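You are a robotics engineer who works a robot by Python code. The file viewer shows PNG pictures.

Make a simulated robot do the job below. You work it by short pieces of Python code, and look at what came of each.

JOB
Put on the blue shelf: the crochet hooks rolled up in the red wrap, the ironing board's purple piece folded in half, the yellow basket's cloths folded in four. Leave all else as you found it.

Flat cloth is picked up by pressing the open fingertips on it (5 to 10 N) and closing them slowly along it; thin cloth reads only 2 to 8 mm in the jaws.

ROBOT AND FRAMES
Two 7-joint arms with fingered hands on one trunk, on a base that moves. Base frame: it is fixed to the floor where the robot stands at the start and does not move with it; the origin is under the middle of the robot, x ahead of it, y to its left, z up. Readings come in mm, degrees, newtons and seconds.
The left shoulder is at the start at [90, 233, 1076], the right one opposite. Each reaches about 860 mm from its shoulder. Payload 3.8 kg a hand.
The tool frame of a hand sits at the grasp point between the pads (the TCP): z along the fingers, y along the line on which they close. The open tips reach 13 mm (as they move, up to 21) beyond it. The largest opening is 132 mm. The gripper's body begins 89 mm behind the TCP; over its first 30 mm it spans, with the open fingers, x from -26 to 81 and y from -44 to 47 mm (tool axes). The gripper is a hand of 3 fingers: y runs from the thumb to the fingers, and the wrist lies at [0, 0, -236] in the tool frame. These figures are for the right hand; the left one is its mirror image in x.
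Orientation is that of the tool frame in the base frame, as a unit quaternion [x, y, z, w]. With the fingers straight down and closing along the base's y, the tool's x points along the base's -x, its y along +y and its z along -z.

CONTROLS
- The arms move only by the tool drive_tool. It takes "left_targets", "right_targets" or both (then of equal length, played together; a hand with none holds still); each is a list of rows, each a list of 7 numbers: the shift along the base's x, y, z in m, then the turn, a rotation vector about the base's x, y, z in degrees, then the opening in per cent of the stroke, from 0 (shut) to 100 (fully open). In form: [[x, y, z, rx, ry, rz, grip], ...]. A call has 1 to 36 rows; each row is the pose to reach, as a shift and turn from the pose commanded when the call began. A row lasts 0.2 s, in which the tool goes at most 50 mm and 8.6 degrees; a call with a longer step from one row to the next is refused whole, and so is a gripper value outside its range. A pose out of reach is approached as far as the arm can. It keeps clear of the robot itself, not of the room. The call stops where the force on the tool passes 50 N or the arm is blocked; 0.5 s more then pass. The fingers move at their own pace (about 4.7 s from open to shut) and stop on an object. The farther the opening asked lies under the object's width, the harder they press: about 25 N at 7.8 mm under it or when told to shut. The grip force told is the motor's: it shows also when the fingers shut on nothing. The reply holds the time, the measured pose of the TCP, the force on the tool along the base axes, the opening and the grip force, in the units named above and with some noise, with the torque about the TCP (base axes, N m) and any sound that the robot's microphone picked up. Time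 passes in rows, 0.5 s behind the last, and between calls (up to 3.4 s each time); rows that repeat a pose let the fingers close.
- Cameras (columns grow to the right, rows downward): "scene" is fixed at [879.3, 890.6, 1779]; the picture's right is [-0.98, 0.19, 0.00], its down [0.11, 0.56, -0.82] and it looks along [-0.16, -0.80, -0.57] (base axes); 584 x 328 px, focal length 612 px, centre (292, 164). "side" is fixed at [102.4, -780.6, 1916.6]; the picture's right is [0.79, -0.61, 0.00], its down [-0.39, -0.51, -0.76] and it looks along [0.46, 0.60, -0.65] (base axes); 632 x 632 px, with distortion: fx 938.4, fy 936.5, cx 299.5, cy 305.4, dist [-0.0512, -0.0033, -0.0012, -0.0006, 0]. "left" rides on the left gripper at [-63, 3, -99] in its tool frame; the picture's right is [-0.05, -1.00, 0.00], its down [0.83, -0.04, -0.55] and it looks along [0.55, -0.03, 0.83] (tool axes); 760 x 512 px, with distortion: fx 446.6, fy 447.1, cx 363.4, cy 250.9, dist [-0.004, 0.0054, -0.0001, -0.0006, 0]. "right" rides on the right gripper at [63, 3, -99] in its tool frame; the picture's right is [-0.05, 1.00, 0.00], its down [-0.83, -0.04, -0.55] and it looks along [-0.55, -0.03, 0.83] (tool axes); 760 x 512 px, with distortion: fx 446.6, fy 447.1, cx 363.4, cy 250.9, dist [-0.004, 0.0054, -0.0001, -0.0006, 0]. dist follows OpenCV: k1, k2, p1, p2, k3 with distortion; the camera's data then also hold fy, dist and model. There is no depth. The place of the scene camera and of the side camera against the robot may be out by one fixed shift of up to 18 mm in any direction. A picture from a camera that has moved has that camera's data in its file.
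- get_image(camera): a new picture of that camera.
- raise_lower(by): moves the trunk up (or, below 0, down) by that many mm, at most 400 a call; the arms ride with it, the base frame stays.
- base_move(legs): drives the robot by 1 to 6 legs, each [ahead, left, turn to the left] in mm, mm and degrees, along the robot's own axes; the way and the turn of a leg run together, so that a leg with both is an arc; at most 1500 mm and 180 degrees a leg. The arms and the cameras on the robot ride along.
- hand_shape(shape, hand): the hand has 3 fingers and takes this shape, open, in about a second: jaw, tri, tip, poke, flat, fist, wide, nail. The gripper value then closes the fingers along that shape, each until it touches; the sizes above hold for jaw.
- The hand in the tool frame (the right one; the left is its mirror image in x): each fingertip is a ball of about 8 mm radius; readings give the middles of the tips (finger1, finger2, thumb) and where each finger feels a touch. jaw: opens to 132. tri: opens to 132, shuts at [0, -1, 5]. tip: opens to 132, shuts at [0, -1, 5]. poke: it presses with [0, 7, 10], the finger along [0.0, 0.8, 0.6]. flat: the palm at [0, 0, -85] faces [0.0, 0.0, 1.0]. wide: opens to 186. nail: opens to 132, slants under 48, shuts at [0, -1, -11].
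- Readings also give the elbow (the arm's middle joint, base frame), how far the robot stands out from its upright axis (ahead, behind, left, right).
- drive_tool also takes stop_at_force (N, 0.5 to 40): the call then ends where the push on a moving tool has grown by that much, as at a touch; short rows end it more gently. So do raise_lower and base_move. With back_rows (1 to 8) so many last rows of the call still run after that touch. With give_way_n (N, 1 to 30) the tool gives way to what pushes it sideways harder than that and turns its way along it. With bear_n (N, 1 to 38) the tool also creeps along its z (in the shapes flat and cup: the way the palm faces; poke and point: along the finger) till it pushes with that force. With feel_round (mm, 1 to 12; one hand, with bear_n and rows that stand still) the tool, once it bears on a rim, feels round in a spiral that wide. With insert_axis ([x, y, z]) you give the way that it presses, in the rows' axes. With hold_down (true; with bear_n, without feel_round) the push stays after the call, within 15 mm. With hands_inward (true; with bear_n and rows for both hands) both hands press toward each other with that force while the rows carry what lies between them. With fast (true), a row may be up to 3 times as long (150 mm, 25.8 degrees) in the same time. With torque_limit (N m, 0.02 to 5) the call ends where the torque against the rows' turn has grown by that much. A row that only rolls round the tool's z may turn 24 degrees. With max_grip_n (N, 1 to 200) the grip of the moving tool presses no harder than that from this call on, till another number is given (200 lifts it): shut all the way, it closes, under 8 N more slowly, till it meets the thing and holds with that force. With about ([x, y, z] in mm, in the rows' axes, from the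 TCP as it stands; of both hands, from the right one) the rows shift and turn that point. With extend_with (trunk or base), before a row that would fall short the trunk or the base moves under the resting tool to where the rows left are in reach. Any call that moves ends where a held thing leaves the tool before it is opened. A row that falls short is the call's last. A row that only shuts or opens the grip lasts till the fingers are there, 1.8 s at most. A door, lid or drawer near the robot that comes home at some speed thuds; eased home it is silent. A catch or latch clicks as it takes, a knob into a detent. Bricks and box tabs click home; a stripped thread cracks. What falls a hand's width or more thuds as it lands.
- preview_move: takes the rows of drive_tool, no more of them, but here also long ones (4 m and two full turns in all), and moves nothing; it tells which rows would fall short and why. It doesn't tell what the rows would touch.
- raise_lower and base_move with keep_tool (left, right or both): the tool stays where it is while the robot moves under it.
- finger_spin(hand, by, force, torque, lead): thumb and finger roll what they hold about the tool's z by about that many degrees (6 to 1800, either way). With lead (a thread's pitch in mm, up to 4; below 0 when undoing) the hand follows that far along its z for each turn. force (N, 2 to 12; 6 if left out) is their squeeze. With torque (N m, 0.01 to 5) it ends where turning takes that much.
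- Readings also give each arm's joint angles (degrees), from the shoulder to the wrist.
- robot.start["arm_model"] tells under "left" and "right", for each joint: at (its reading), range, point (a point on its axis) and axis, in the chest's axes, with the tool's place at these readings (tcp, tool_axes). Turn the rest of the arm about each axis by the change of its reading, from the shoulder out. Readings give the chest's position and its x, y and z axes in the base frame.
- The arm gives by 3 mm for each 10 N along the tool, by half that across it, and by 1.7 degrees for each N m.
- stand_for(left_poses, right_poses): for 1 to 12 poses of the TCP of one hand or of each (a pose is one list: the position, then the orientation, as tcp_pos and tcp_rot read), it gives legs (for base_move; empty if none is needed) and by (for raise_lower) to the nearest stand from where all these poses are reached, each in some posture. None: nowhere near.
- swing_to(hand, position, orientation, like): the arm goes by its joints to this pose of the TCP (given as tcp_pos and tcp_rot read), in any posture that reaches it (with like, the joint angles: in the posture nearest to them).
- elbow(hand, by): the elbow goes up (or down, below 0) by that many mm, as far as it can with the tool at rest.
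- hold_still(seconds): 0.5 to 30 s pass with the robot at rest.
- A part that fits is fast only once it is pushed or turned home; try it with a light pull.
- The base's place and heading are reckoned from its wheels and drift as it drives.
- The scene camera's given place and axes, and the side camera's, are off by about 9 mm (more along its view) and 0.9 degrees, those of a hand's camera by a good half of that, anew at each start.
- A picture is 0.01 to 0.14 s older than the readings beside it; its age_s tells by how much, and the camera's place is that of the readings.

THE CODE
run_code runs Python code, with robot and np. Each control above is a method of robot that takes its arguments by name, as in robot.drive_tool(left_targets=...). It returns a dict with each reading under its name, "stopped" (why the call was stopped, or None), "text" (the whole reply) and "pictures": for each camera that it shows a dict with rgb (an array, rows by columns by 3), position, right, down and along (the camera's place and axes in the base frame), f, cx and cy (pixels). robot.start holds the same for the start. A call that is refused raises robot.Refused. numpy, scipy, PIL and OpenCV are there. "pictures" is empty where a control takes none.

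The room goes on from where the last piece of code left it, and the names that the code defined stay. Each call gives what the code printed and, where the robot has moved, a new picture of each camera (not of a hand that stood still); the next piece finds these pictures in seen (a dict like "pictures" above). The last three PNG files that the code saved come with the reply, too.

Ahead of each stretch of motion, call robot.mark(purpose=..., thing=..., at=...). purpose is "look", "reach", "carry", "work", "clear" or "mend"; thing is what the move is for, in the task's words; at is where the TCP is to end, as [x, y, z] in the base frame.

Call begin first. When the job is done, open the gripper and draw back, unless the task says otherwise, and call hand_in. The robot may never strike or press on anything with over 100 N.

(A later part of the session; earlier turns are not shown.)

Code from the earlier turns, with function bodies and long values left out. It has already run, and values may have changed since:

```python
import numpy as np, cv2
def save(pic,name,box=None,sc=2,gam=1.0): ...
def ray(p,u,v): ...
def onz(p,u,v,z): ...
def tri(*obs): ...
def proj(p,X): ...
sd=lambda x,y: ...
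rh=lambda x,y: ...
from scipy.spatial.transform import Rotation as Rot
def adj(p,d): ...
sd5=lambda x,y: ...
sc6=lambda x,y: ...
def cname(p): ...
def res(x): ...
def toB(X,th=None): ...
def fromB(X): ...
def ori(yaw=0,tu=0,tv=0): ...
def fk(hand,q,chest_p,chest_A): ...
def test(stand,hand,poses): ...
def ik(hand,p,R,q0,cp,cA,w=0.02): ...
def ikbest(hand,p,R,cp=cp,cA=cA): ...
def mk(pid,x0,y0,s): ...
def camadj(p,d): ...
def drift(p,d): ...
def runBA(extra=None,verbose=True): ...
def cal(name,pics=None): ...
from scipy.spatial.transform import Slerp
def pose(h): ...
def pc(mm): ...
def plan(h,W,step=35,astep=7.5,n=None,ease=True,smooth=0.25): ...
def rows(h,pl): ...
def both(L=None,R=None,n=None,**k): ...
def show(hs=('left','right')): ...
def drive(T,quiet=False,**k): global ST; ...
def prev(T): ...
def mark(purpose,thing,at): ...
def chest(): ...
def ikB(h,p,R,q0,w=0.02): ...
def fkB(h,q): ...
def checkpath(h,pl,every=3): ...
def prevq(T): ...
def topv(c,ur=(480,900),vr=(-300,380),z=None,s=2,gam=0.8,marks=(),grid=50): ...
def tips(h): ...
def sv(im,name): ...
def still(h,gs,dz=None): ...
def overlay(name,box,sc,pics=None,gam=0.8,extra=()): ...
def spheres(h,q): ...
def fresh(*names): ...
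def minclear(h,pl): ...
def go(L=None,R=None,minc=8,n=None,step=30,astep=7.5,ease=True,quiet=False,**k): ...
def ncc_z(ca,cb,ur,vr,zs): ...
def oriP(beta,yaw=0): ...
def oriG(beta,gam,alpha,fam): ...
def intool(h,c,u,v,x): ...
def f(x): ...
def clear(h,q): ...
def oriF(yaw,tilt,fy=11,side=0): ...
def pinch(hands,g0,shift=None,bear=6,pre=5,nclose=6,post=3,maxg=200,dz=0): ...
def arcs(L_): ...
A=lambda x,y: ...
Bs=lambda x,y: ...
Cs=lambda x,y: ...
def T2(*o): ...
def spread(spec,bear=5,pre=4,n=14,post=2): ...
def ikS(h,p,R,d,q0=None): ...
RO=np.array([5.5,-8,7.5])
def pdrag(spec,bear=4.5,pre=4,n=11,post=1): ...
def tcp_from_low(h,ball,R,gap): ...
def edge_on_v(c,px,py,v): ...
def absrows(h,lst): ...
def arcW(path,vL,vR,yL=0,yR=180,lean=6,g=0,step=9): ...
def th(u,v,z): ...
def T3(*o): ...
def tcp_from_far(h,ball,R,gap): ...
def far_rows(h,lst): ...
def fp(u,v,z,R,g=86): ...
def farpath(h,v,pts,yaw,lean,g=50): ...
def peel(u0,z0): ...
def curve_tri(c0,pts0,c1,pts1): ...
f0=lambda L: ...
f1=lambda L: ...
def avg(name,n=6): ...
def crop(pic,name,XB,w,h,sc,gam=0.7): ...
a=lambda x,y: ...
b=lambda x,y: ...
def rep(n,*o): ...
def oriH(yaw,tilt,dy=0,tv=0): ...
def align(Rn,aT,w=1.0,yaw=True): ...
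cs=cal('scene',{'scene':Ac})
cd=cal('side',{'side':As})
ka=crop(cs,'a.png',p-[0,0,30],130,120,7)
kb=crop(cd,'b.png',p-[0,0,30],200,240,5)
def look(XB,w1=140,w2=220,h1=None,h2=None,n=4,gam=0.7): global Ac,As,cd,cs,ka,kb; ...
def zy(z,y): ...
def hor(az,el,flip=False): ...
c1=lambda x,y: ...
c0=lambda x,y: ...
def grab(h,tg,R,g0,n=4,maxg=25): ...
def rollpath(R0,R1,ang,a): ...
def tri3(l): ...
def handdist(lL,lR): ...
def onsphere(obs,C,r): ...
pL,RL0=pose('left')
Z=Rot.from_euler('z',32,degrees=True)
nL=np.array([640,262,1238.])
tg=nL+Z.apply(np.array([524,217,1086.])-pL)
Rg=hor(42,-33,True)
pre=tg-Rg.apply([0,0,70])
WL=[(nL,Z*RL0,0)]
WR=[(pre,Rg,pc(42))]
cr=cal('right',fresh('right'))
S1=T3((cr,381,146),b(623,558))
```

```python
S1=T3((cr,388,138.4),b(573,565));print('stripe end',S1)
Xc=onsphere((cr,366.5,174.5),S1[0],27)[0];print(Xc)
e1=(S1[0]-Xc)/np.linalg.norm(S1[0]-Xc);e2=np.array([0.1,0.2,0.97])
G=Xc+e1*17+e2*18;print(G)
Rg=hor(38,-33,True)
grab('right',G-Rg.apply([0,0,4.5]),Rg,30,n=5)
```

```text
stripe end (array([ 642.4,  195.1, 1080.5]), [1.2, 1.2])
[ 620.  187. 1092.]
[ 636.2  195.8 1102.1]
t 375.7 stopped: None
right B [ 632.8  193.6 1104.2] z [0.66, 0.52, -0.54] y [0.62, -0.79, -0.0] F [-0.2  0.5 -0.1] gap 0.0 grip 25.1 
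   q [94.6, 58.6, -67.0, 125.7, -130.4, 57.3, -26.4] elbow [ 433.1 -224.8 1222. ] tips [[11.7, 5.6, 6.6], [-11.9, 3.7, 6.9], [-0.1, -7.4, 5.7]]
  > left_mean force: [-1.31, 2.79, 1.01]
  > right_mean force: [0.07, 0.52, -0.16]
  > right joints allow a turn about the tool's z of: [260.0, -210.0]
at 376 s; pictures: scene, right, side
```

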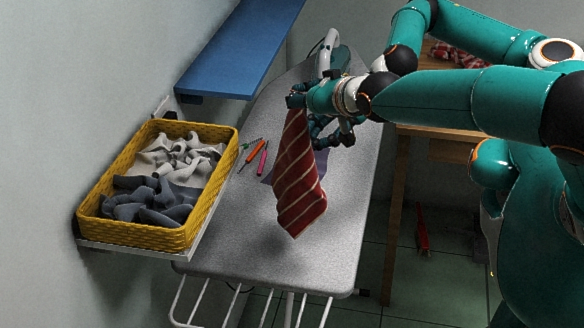

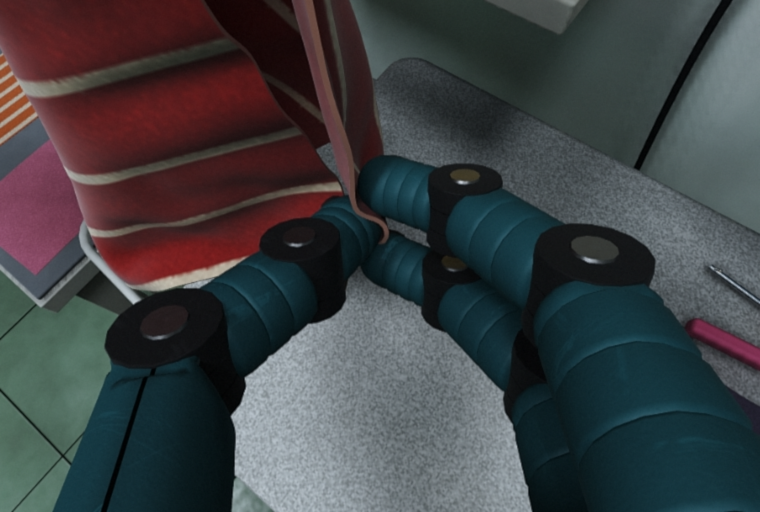

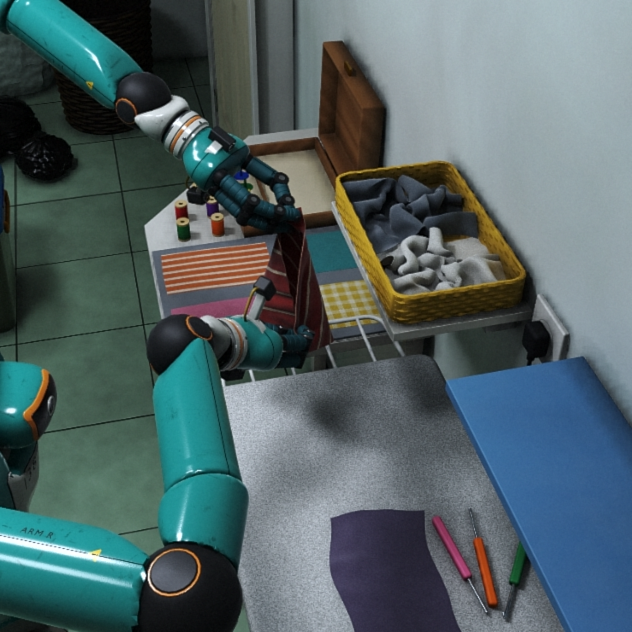

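```python
Ry=lambda t:Rot.from_euler('y',-t,degrees=True)
RLs=Ry(30)*hor(-90,-45,True);RRs=Ry(30)*ori(0,0,12)
pL,RL0=pose('left');pR,RR0=pose('right')
eL=np.array([715,281,1150.]);eR=np.array([715,118,1150.])+RO*[1,0.5,1]
WL=[((pL+eL)/2+[0,4,5],Slerp([0,1],Rot.concatenate([RL0,RLs]))(0.5),0),(eL,RLs,0)]
WR=[((pR+eR)/2+[0,-16,-12],Slerp([0,1],Rot.concatenate([RR0,RRs]))(0.5),0),(eR,RRs,0)]
N=14
a1=plan('left',WL,n=N,step=20,astep=6);a2=plan('right',WR,n=len(a1[0]),step=20,astep=6);a1=plan('left',WL,n=len(a2[0]),step=20,astep=6)
print(np.linalg.norm(a1[0]-a2[0],axis=1).round())
print(handdist(list(zip(a1[0],a1[1])),list(zip(a2[0],a2[1]))))
mark('mend','red wrap',eL)
go(L=WL,R=WR,n=N,step=20,astep=6)
look(np.array([715,200,1030]),w1=180,w2=260,n=2)
```

```text
[151. 151. 152. 153. 155. 157. 160. 159. 159. 160. 161. 163. 166. 167.]
([69, 74, 80, 86, 93, 100, 105, 107, 111, 115, 120, 126, 130, 131], array([117.,  71., -98.,  92., -39.,  37.,  14.]), array([ 114.,   54.,  -75.,   89.,  -90.,   73., -121.]))
left clear (35, 'fing', 'basket', 10) ikerr 0.0
right clear (73, 'fing', 'blue', 12) ikerr 0.0
t 379.6 stopped: None
left B [ 714.8  280.3 1150.2] z [0.36, -0.71, -0.61] y [-0.86, -0.0, -0.51] F [-1.3  0.3  1.2] gap 0.0 grip 24.6 
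   q [114.3, 71.8, -93.3, 92.9, -43.0, 38.3, 16.7] elbow [ 393.9  630.4 1304. ] tips [[-12.7, 2.6, 4.8], [12.2, 3.0, 6.2], [0.3, -3.3, 3.9]]
right B [ 720.4  113.8 1156.9] z [0.49, 0.21, -0.85] y [0.86, 0.0, 0.5] F [ 0.1  1.3 -0.2] gap 0.0 grip 25.0 
   q [115.1, 54.7, -76.5, 89.7, -89.3, 71.9, -120.6] elbow [ 436.3 -177.8 1309.1] tips [[11.9, 0.0, 4.6], [-11.7, 1.7, 6.1], [0.1, -3.7, 4.2]]
  > left joints allow a turn about the tool's z of: [200.0, -200.0]
  > right joints allow a turn about the tool's z of: [290.0, -50.0]
at 380 s; pictures: scene, right, left, side, a.png, b.png
```

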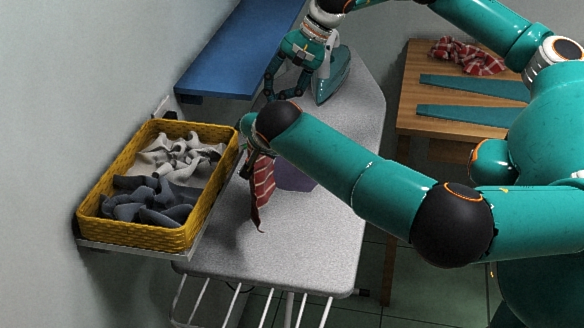

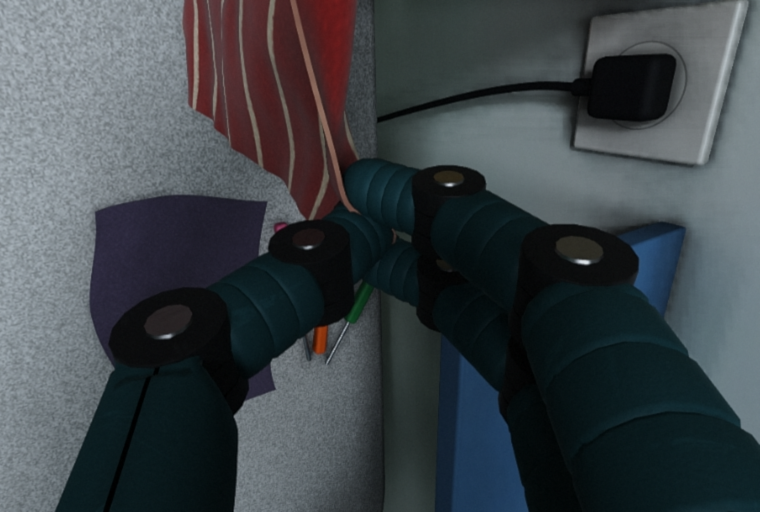

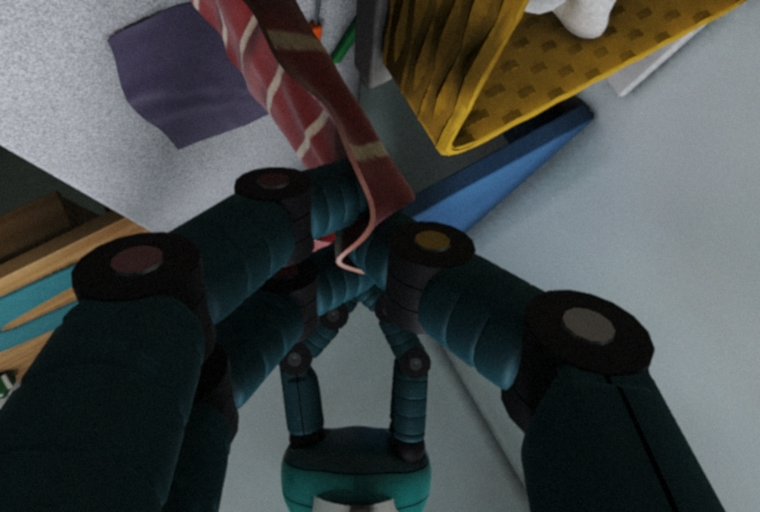

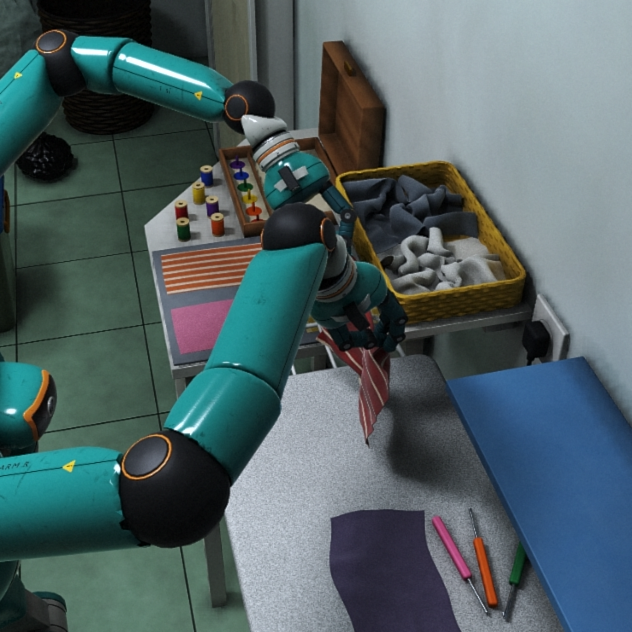

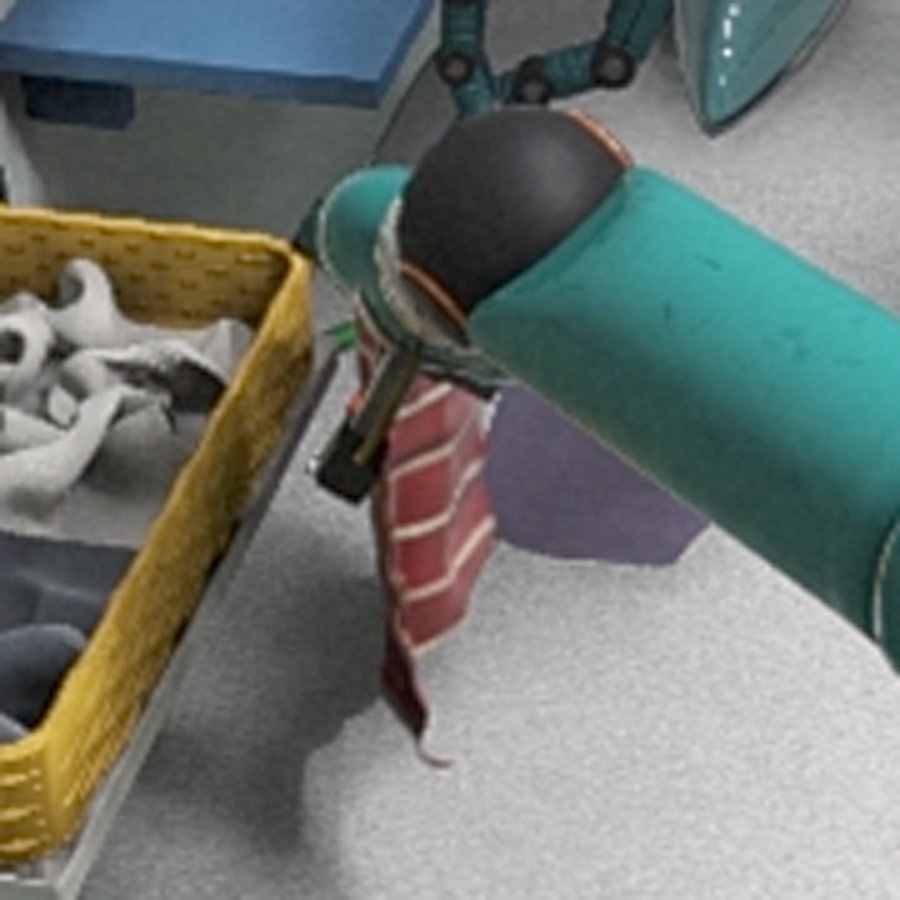

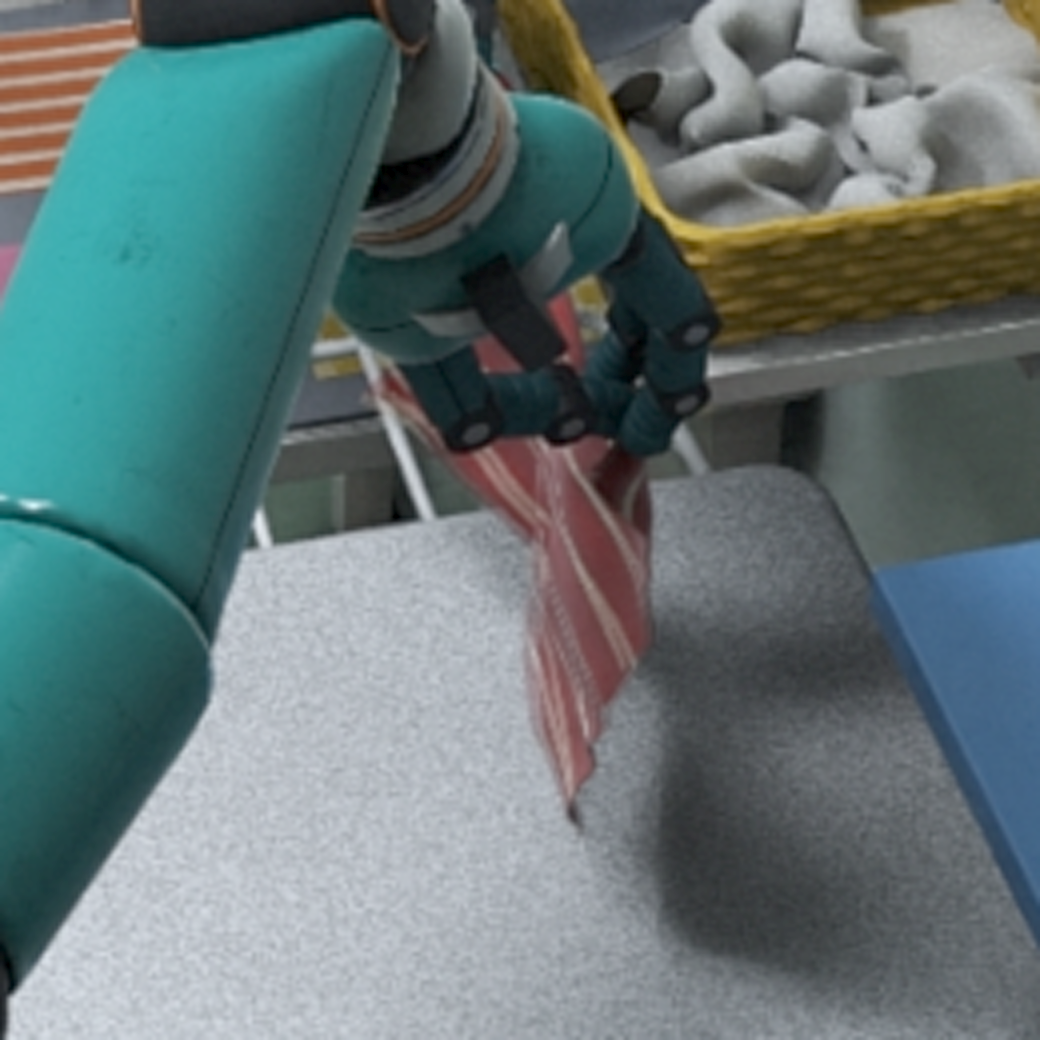

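```python
look(np.array([715,200,1030]),w1=180,w2=260,n=2);cr=cal('right',fresh('right'))
print('BL',T3(a(452,765),b(368,400)))
print('BR',T3(b(578,825),(cr,190,107)))
save(cr,'c.png',box=(150,0,450,300),sc=3,gam=0.7)
```

```text
BL (array([689.8, 326.5, 976.8]), [4.9, 4.9])
BR (array([719.6, 138.7, 943.1]), [0.9, 0.9])
at 384 s; pictures: a.png, b.png, c.png
```

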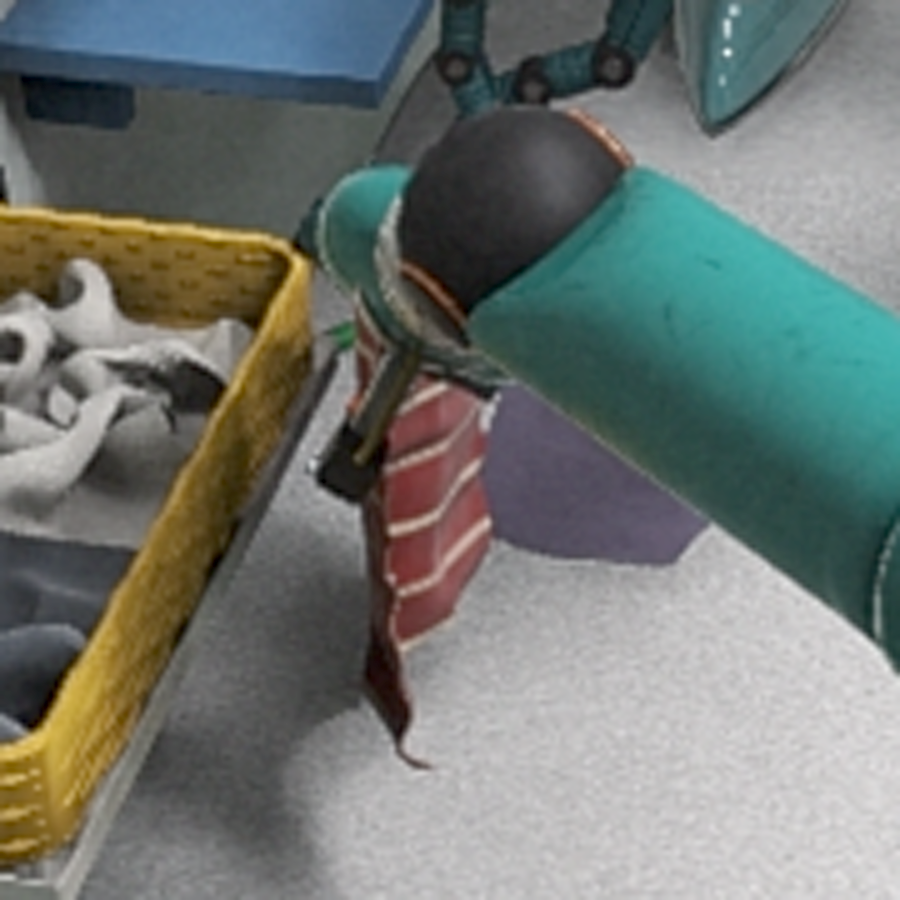

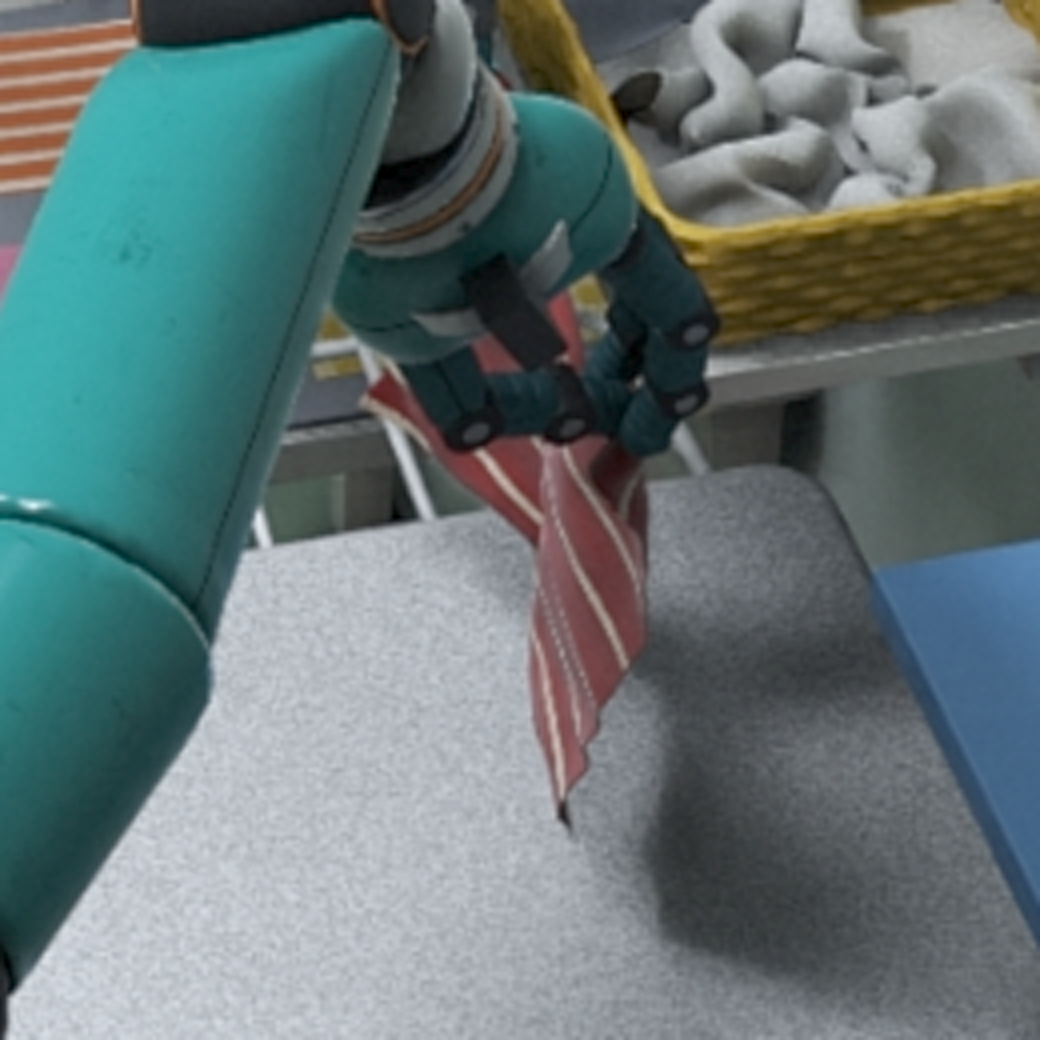

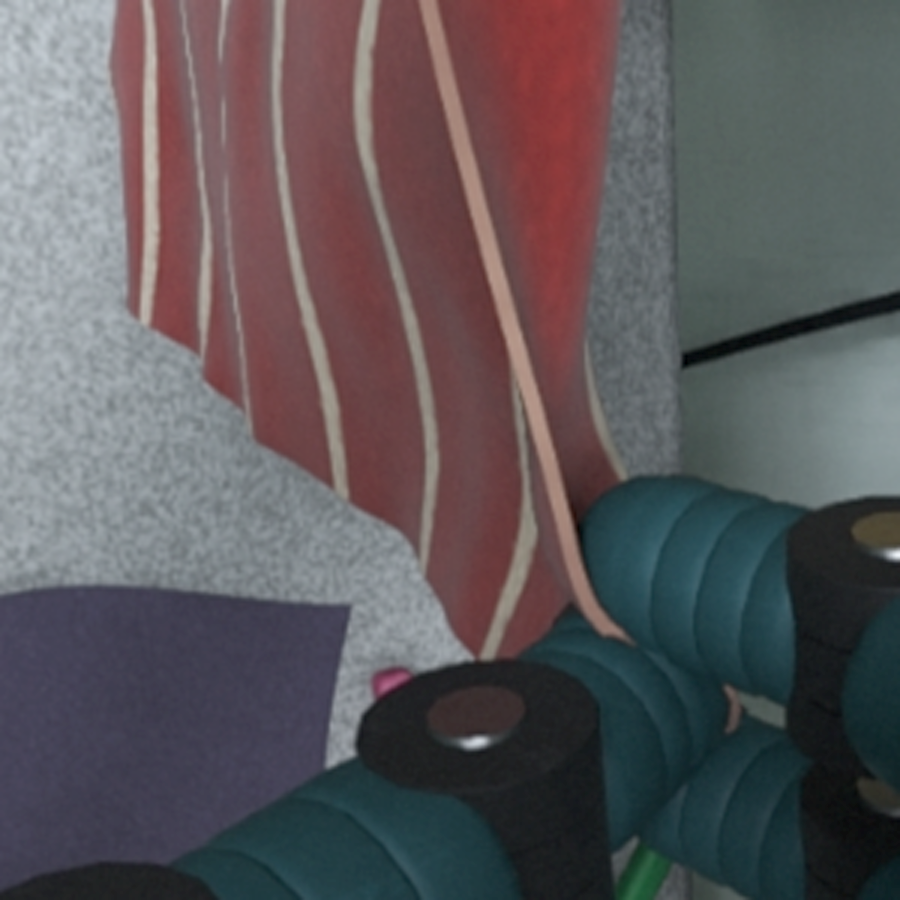

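```python
def two(path,vL,vR,RLf,RRf,g=0,step=22):
    WL=[(np.array([u,vL,z],float),RLf(t),g,step) for u,z,t in path]
    WR=[(np.array([u,vR,z],float)+RO*[1,0.5,1],RRf(t),g,step) for u,z,t in path]
    return WL,WR
RLf=lambda t:Ry(t)*hor(-90,-45,True);RRf=lambda t:Ry(t)*ori(0,0,12)
WL,WR=two([(726,1122,32),(720,1090,34),(675,1042,37),(600,975,42)],277,119,RLf,RRf)
mark('mend','red wrap',WL[-1][0])
go(L=WL,R=WR,astep=6)
look(np.array([660,200,920]),w1=160,w2=260,n=2)
```

```text
left clear (6, 'fing', 'basket', 3) ikerr 0.0
Traceback (most recent call last):
  File "code163", line 8, in <module>
    go(L=WL,R=WR,astep=6)
    ~~^^^^^^^^^^^^^^^^^^^
  File "code25", line 14, in go
    if c[0]<minc: raise RuntimeError(f'clearance {h} {c}')
                  ^^^^^^^^^^^^^^^^^^^^^^^^^^^^^^^^^^^^^^^^
RuntimeError: clearance left (6, 'fing', 'basket', 3)
at 384 s; pictures: none, as the robot has not moved
```

```python
WL,WR=two([(721,1122,32),(716,1090,34),(673,1042,37),(600,975,42)],277,119,RLf,RRf)
mark('mend','red wrap',WL[-1][0])
go(L=WL,R=WR,astep=6,minc=5)
look(np.array([660,200,920]),w1=160,w2=260,n=2)
```

```text
left clear (10, 'fing', 'basket', 3) ikerr 0.0
right clear (55, 'fing', 'blue', 3) ikerr 0.0
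t 386.3 stopped: None
left B [600.7 278.1 975.4] z [0.47, -0.7, -0.53] y [-0.75, 0.0, -0.66] F [-1.7  1.4  1.1] gap 0.0 grip 24.5 
   q [123.7, 69.1, -138.2, 126.6, -50.5, -19.0, 8.6] elbow [ 392.4  621.  1322. ] tips [[-12.7, 2.6, 4.8], [11.6, 2.9, 6.2], [0.3, -3.3, 3.9]]
right B [604.9 115.9 983.2] z [0.66, 0.21, -0.73] y [0.74, -0.0, 0.67] F [ 0.1  1.5 -0.1] gap 0.0 grip 25.2 
   q [98.0, 59.1, -86.3, 132.0, -136.2, 69.4, -77.8] elbow [ 433.5 -223.6 1228. ] tips [[11.9, 0.0, 4.6], [-11.7, 1.7, 6.1], [0.3, -3.1, 3.3]]
  > left joints allow a turn about the tool's z of: [190.0, -350.0]
  > right joints allow a turn about the tool's z of: [310.0, -150.0]
at 387 s; pictures: scene, right, left, side, a.png, b.png
```

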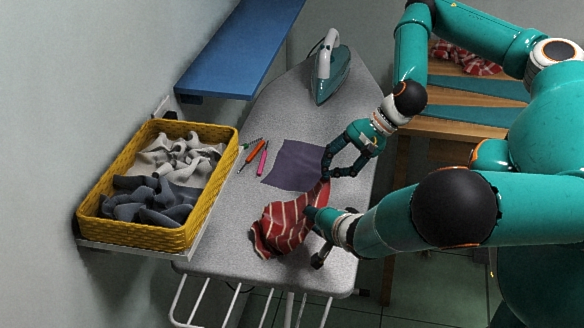

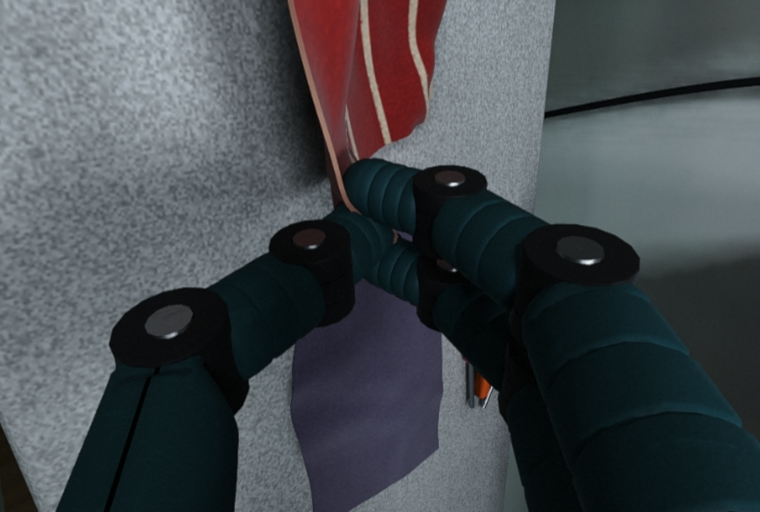

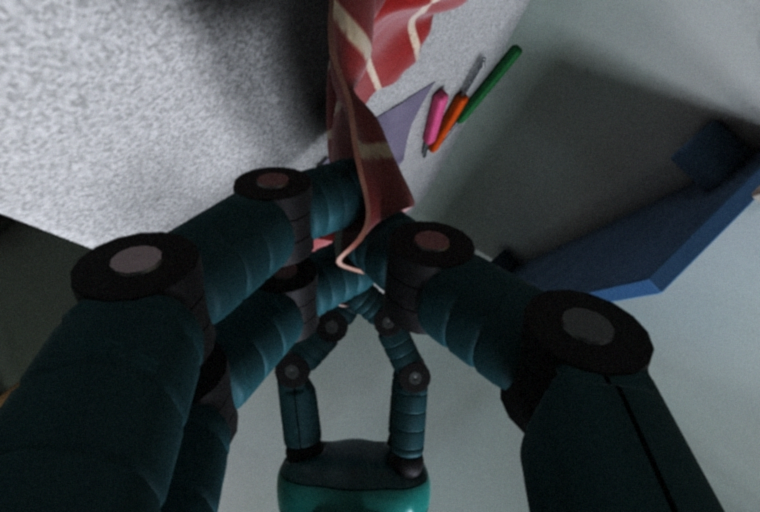

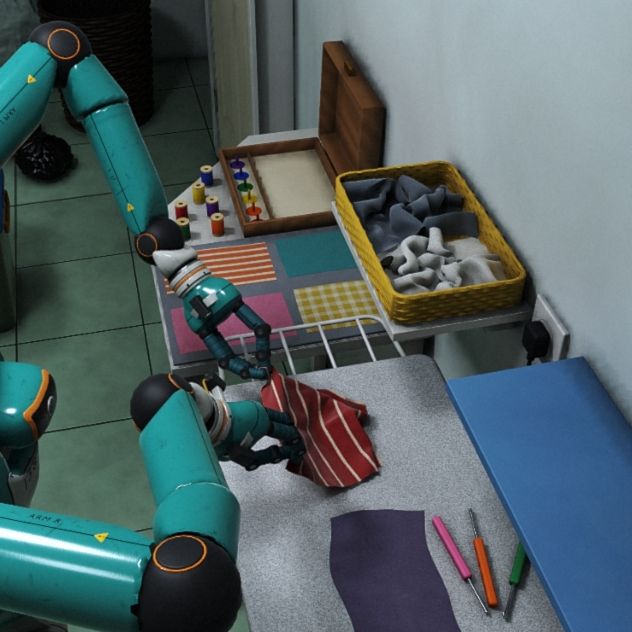

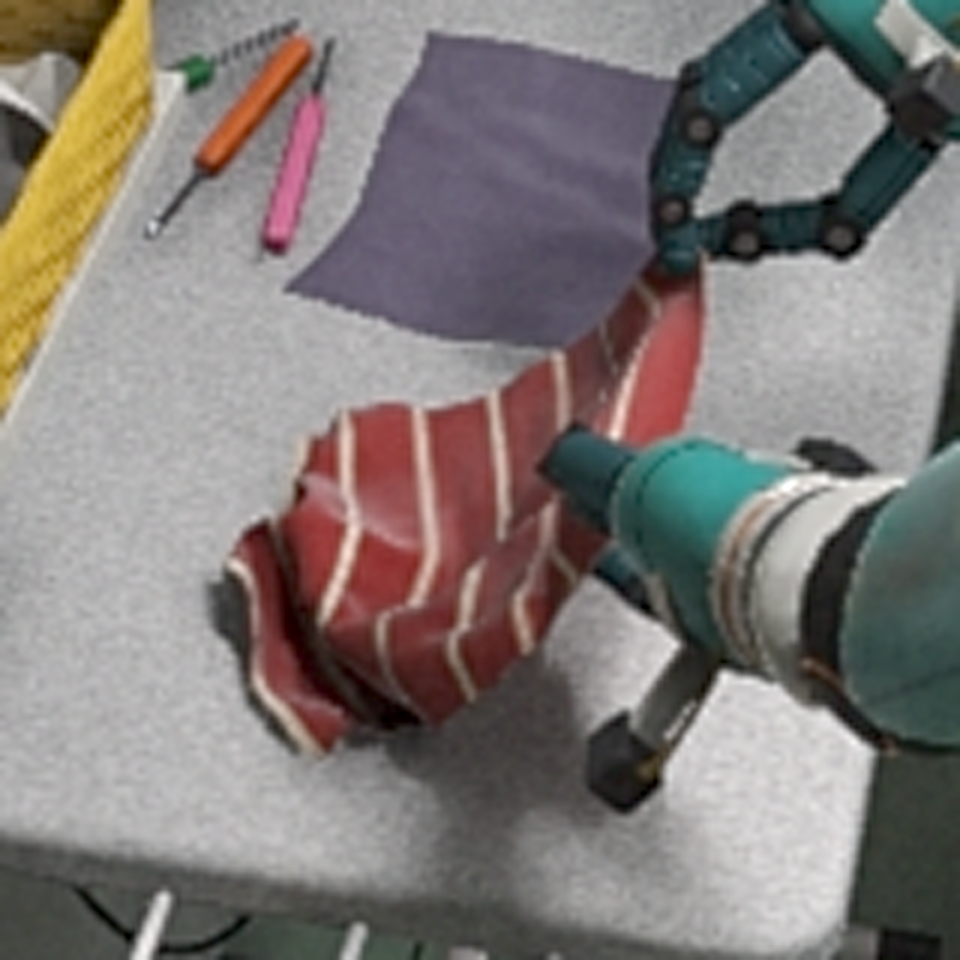

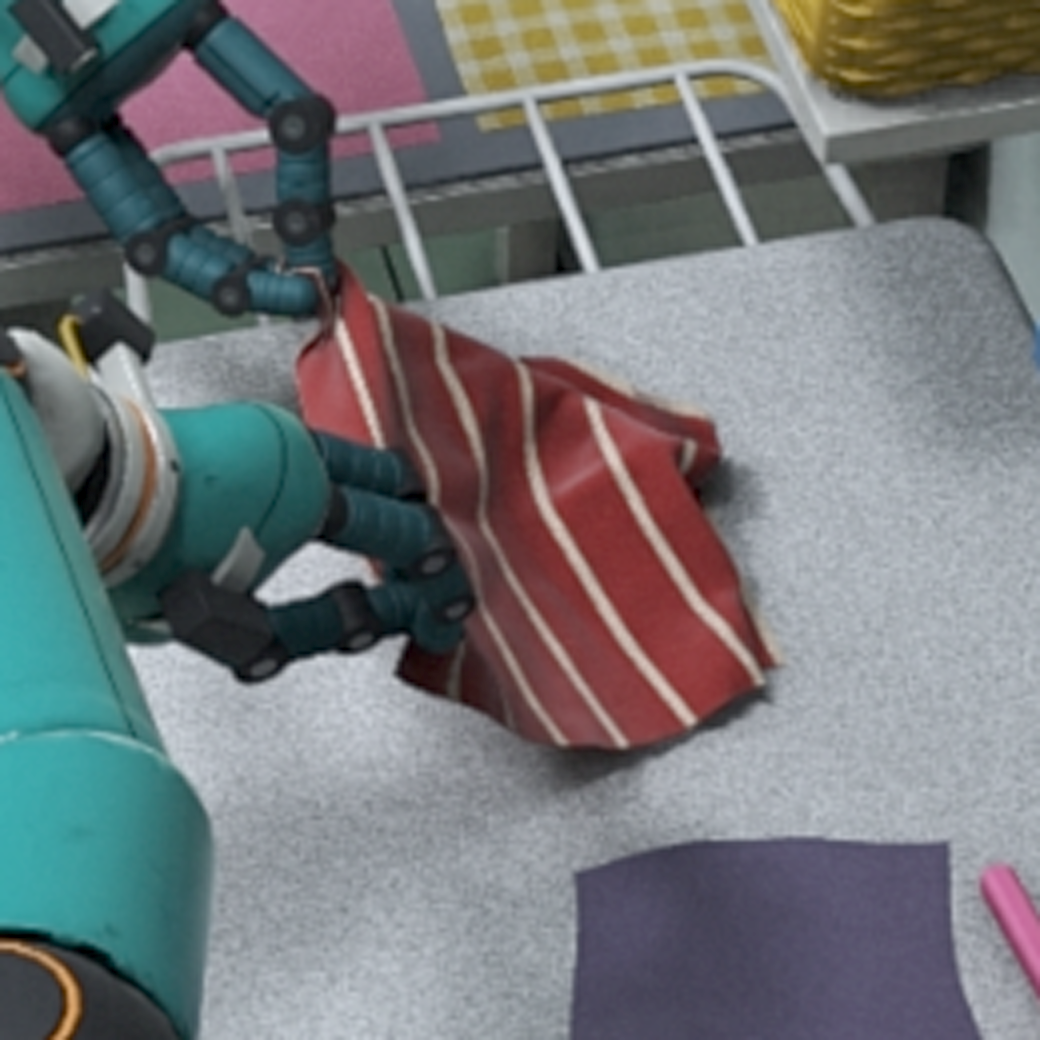

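```python
for t_end in (32,26,20):
    WL,WR=two([(545,935,(42+t_end)/2),(505,905,t_end),(490,899,t_end)],277,119,RLf,RRf,step=18)
    t=robot.preview_move(**both(L=WL,R=WR,astep=6))['text'];print(t_end,t[:200])
    if 'short' not in t: break
mark('mend','red wrap',WL[-1][0])
go(L=WL,R=WR,astep=6)
look(np.array([620,200,890]),w1=160,w2=260,n=2)
```

```text
32 every row is in reach
left fingertips at the last pose, as now bent (base frame): [[565.0, 60.0, 887.0], [550.0, 47.0, 901.0], [562.0, 52.0, 898.0]]
right fingertips at the last pose, as now bent (bas
left clear (135, 'fing', 'bshelf', 0) ikerr 0.0
right clear (163, 'fing', 'bshelf', 0) ikerr 1.7
t 393.0 stopped: None
left B [489.8 276.9 898.4] z [0.37, -0.71, -0.6] y [-0.85, 0.0, -0.53] F [-1.5  1.   1.2] gap 0.0 grip 25.6 
   q [105.1, 72.4, -132.2, 139.0, -33.8, -25.5, -17.1] elbow [ 392.6  652.9 1254.1] tips [[-12.7, 2.6, 4.8], [12.4, 3.0, 5.3], [0.3, -3.3, 3.9]]
right B [496.4 114.5 906.4] z [0.52, 0.2, -0.83] y [0.85, 0.0, 0.53] F [ 0.2  1.4 -0.1] gap 0.0 grip 25.0 
   q [90.1, 54.2, -90.7, 143.7, -141.1, 78.1, -66.2] elbow [ 443.4 -213.8 1179.1] tips [[11.9, 0.0, 4.6], [-11.7, 1.7, 6.1], [0.3, -3.1, 3.3]]
  > left joints allow a turn about the tool's z of: [170.0, -340.0]
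  > right joints allow a turn about the tool's z of: [300.0, -170.0]
at 393 s; pictures: scene, right, left, side, a.png, b.png
```

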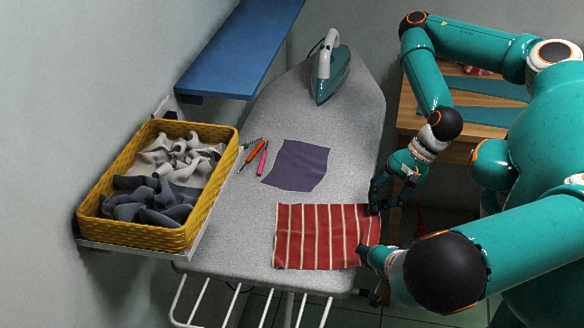

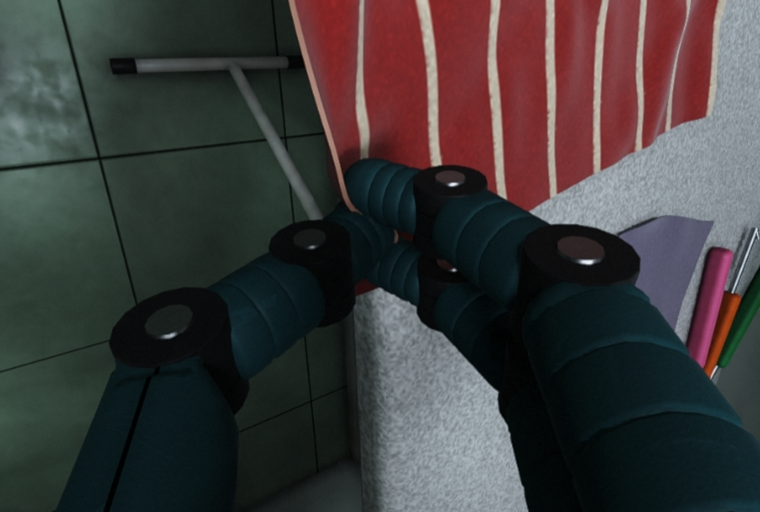

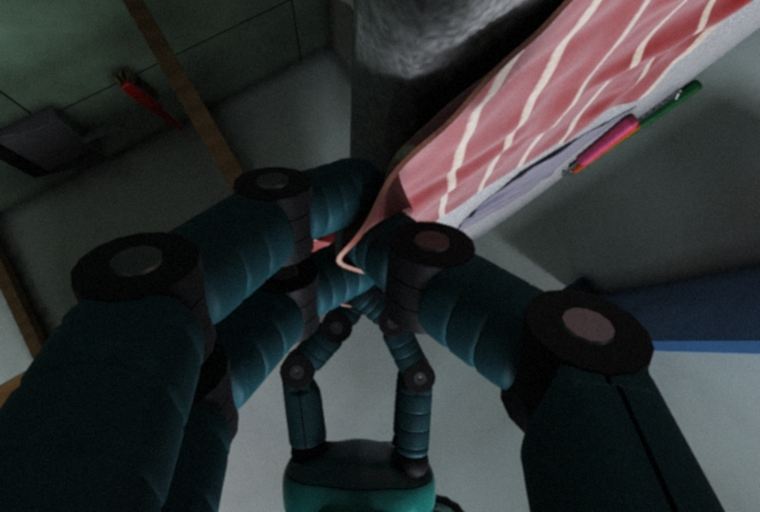

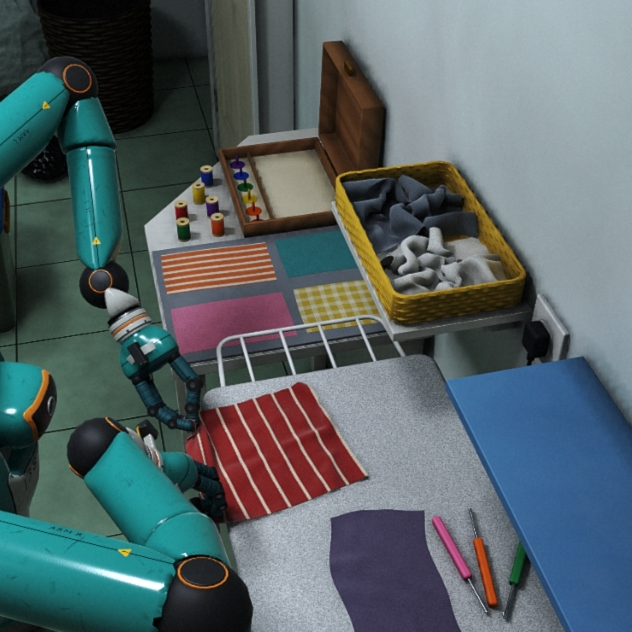

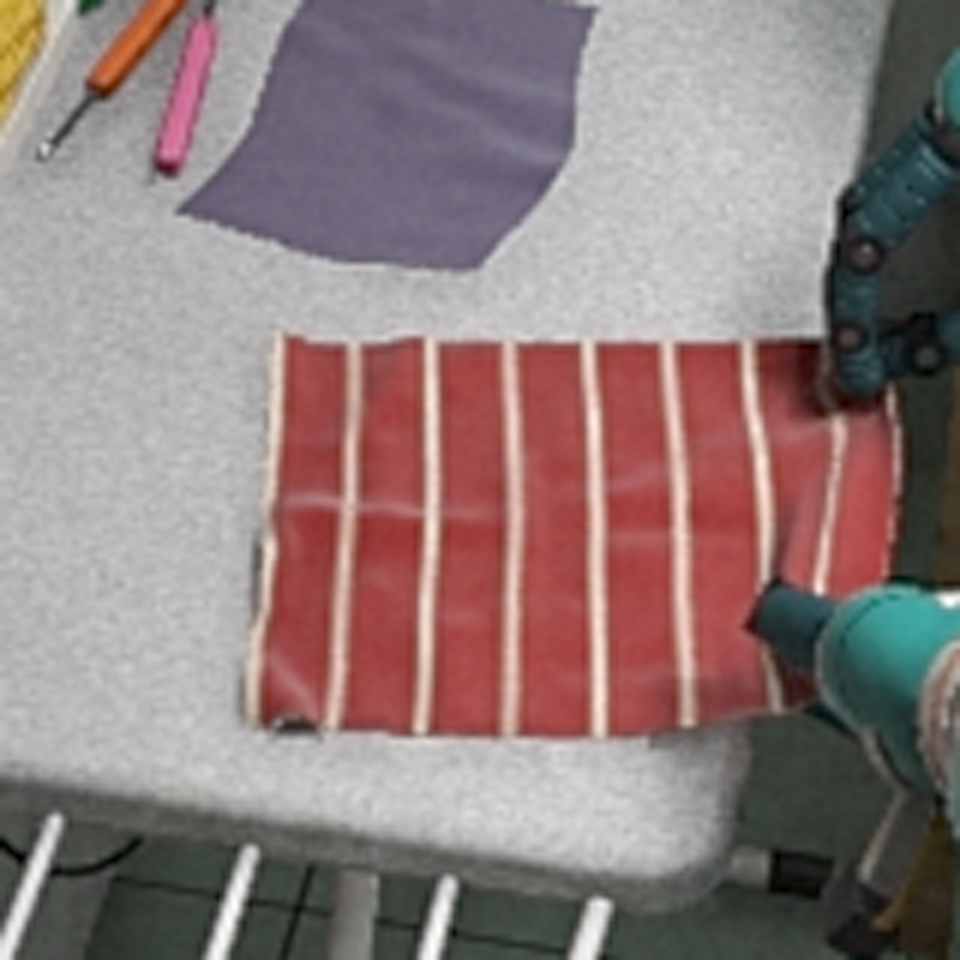

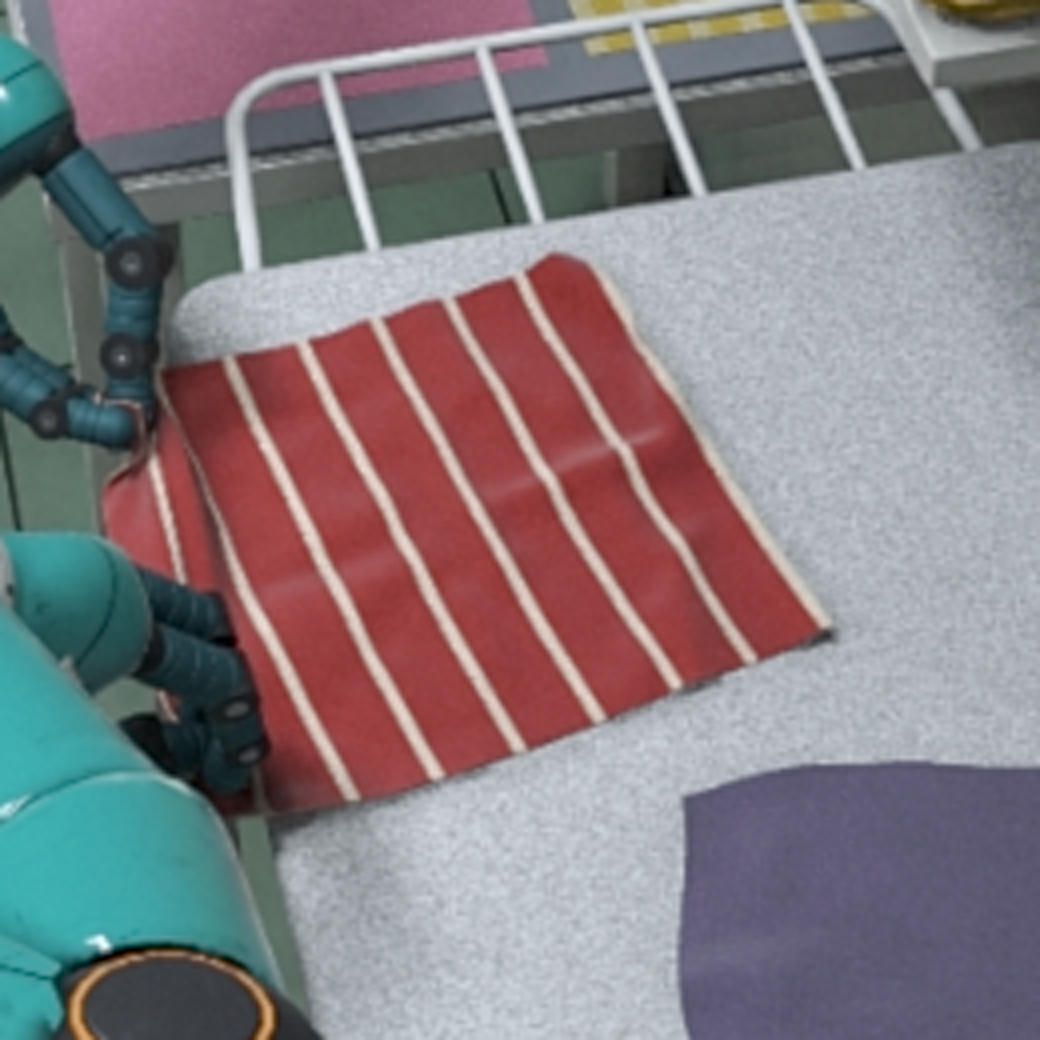

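```python
import linecache
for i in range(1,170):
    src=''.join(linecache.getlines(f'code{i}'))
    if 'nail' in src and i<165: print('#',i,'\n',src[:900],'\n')
sv(np.hstack([topv(cd,ur=(440,900),vr=(-150,370),s=1.6),topv(cs,ur=(440,900),vr=(-150,370),s=1.6)]),'a.png')
```

```text
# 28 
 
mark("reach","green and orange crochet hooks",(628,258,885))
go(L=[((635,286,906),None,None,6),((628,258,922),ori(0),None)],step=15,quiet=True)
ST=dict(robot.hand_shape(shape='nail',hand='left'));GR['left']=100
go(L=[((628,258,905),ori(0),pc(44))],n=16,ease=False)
at 393 s; pictures: a.png
```

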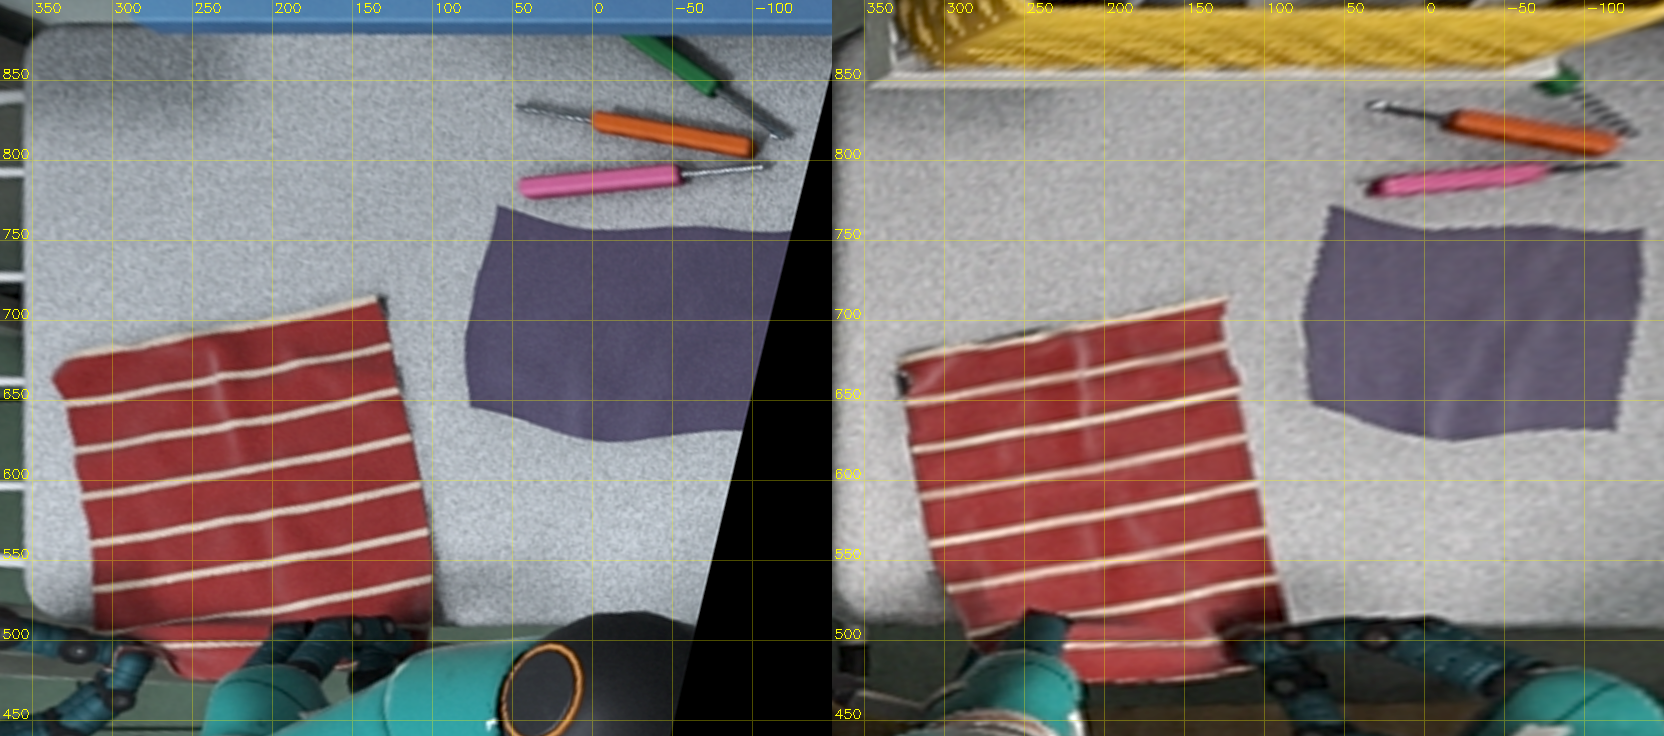

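```python
L_=[]
for i in range(48,140):
    src=''.join(linecache.getlines(f'code{i}'))
    if 'mark(' in src:
        import re
        L_.append((i,re.findall(r'mark\(([^\)]*?)[,][\s]*[\(\[]',src)))
for x in L_: print(x)
```

```text
(48, [])
(49, [])
(51, ['"clear","pink crochet hook"'])
(53, ['"reach","red wrap"'])
(55, ['"work","red wrap"'])
(56, ['"mend","red wrap"'])
(57, ['"mend","red wrap"'])
(59, [])
(61, ['"work","red wrap"'])
(63, ['"clear","red wrap"'])
(66, ['"mend","red wrap"'])
(72, ["'reach','crochet hooks'"])
(74, ["'reach','crochet hooks'"])
(75, ["'carry','crochet hooks'"])
(76, ["'mend','crochet hooks'"])
(77, ["'carry','crochet hooks'"])
(78, ["'clear','crochet hooks'"])
(81, ["'reach','red wrap'"])
(82, ["'work','red wrap'"])
(83, ["'reach','red wrap'"])
(86, ["'reach','red wrap'"])
(87, ["'reach','red wrap'"])
(88, ["'work','red wrap'"])
(89, ["'clear','red wrap'"])
(91, ["'work','red wrap'"])
(92, ["'work','red wrap'"])
(93, ["'mend','red wrap'"])
(94, [])
(95, ["'reach','red wrap'"])
(98, ["'carry','red wrap with the hooks'"])
(99, ["'mend','red wrap'"])
(101, ["'mend','red wrap',tcp_from_far('left'"])
(103, ["'mend','crochet hooks'"])
(104, [])
(105, [])
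(106, ["'mend','crochet hooks'"])
(107, ["'mend','crochet hooks'"])
(108, [])
(109, ["'mend','red wrap'", "'reach','red wrap'"])
(111, ["'reach','red wrap'"])
(112, ["'work','red wrap'"])
(113, ["'clear','red wrap'"])
(114, ["'reach','red wrap'"])
(116, ["'work','red wrap'"])
(117, ["'work','red wrap'"])
(118, ["'clear','red wrap'"])
(120, [])
(121, ["'mend','red wrap'"])
(122, [])
(123, ["'mend','red wrap'"])
(124, ["'reach','red wrap with the hooks'"])
(125, ["'carry','red wrap with the hooks'"])
(127, ["'reach','red wrap with the hooks',tcp_from_low('right'"])
(132, ["'clear','red wrap'"])
(133, [])
(136, [])
(137, [])
at 393 s; pictures: none, as the robot has not moved
```

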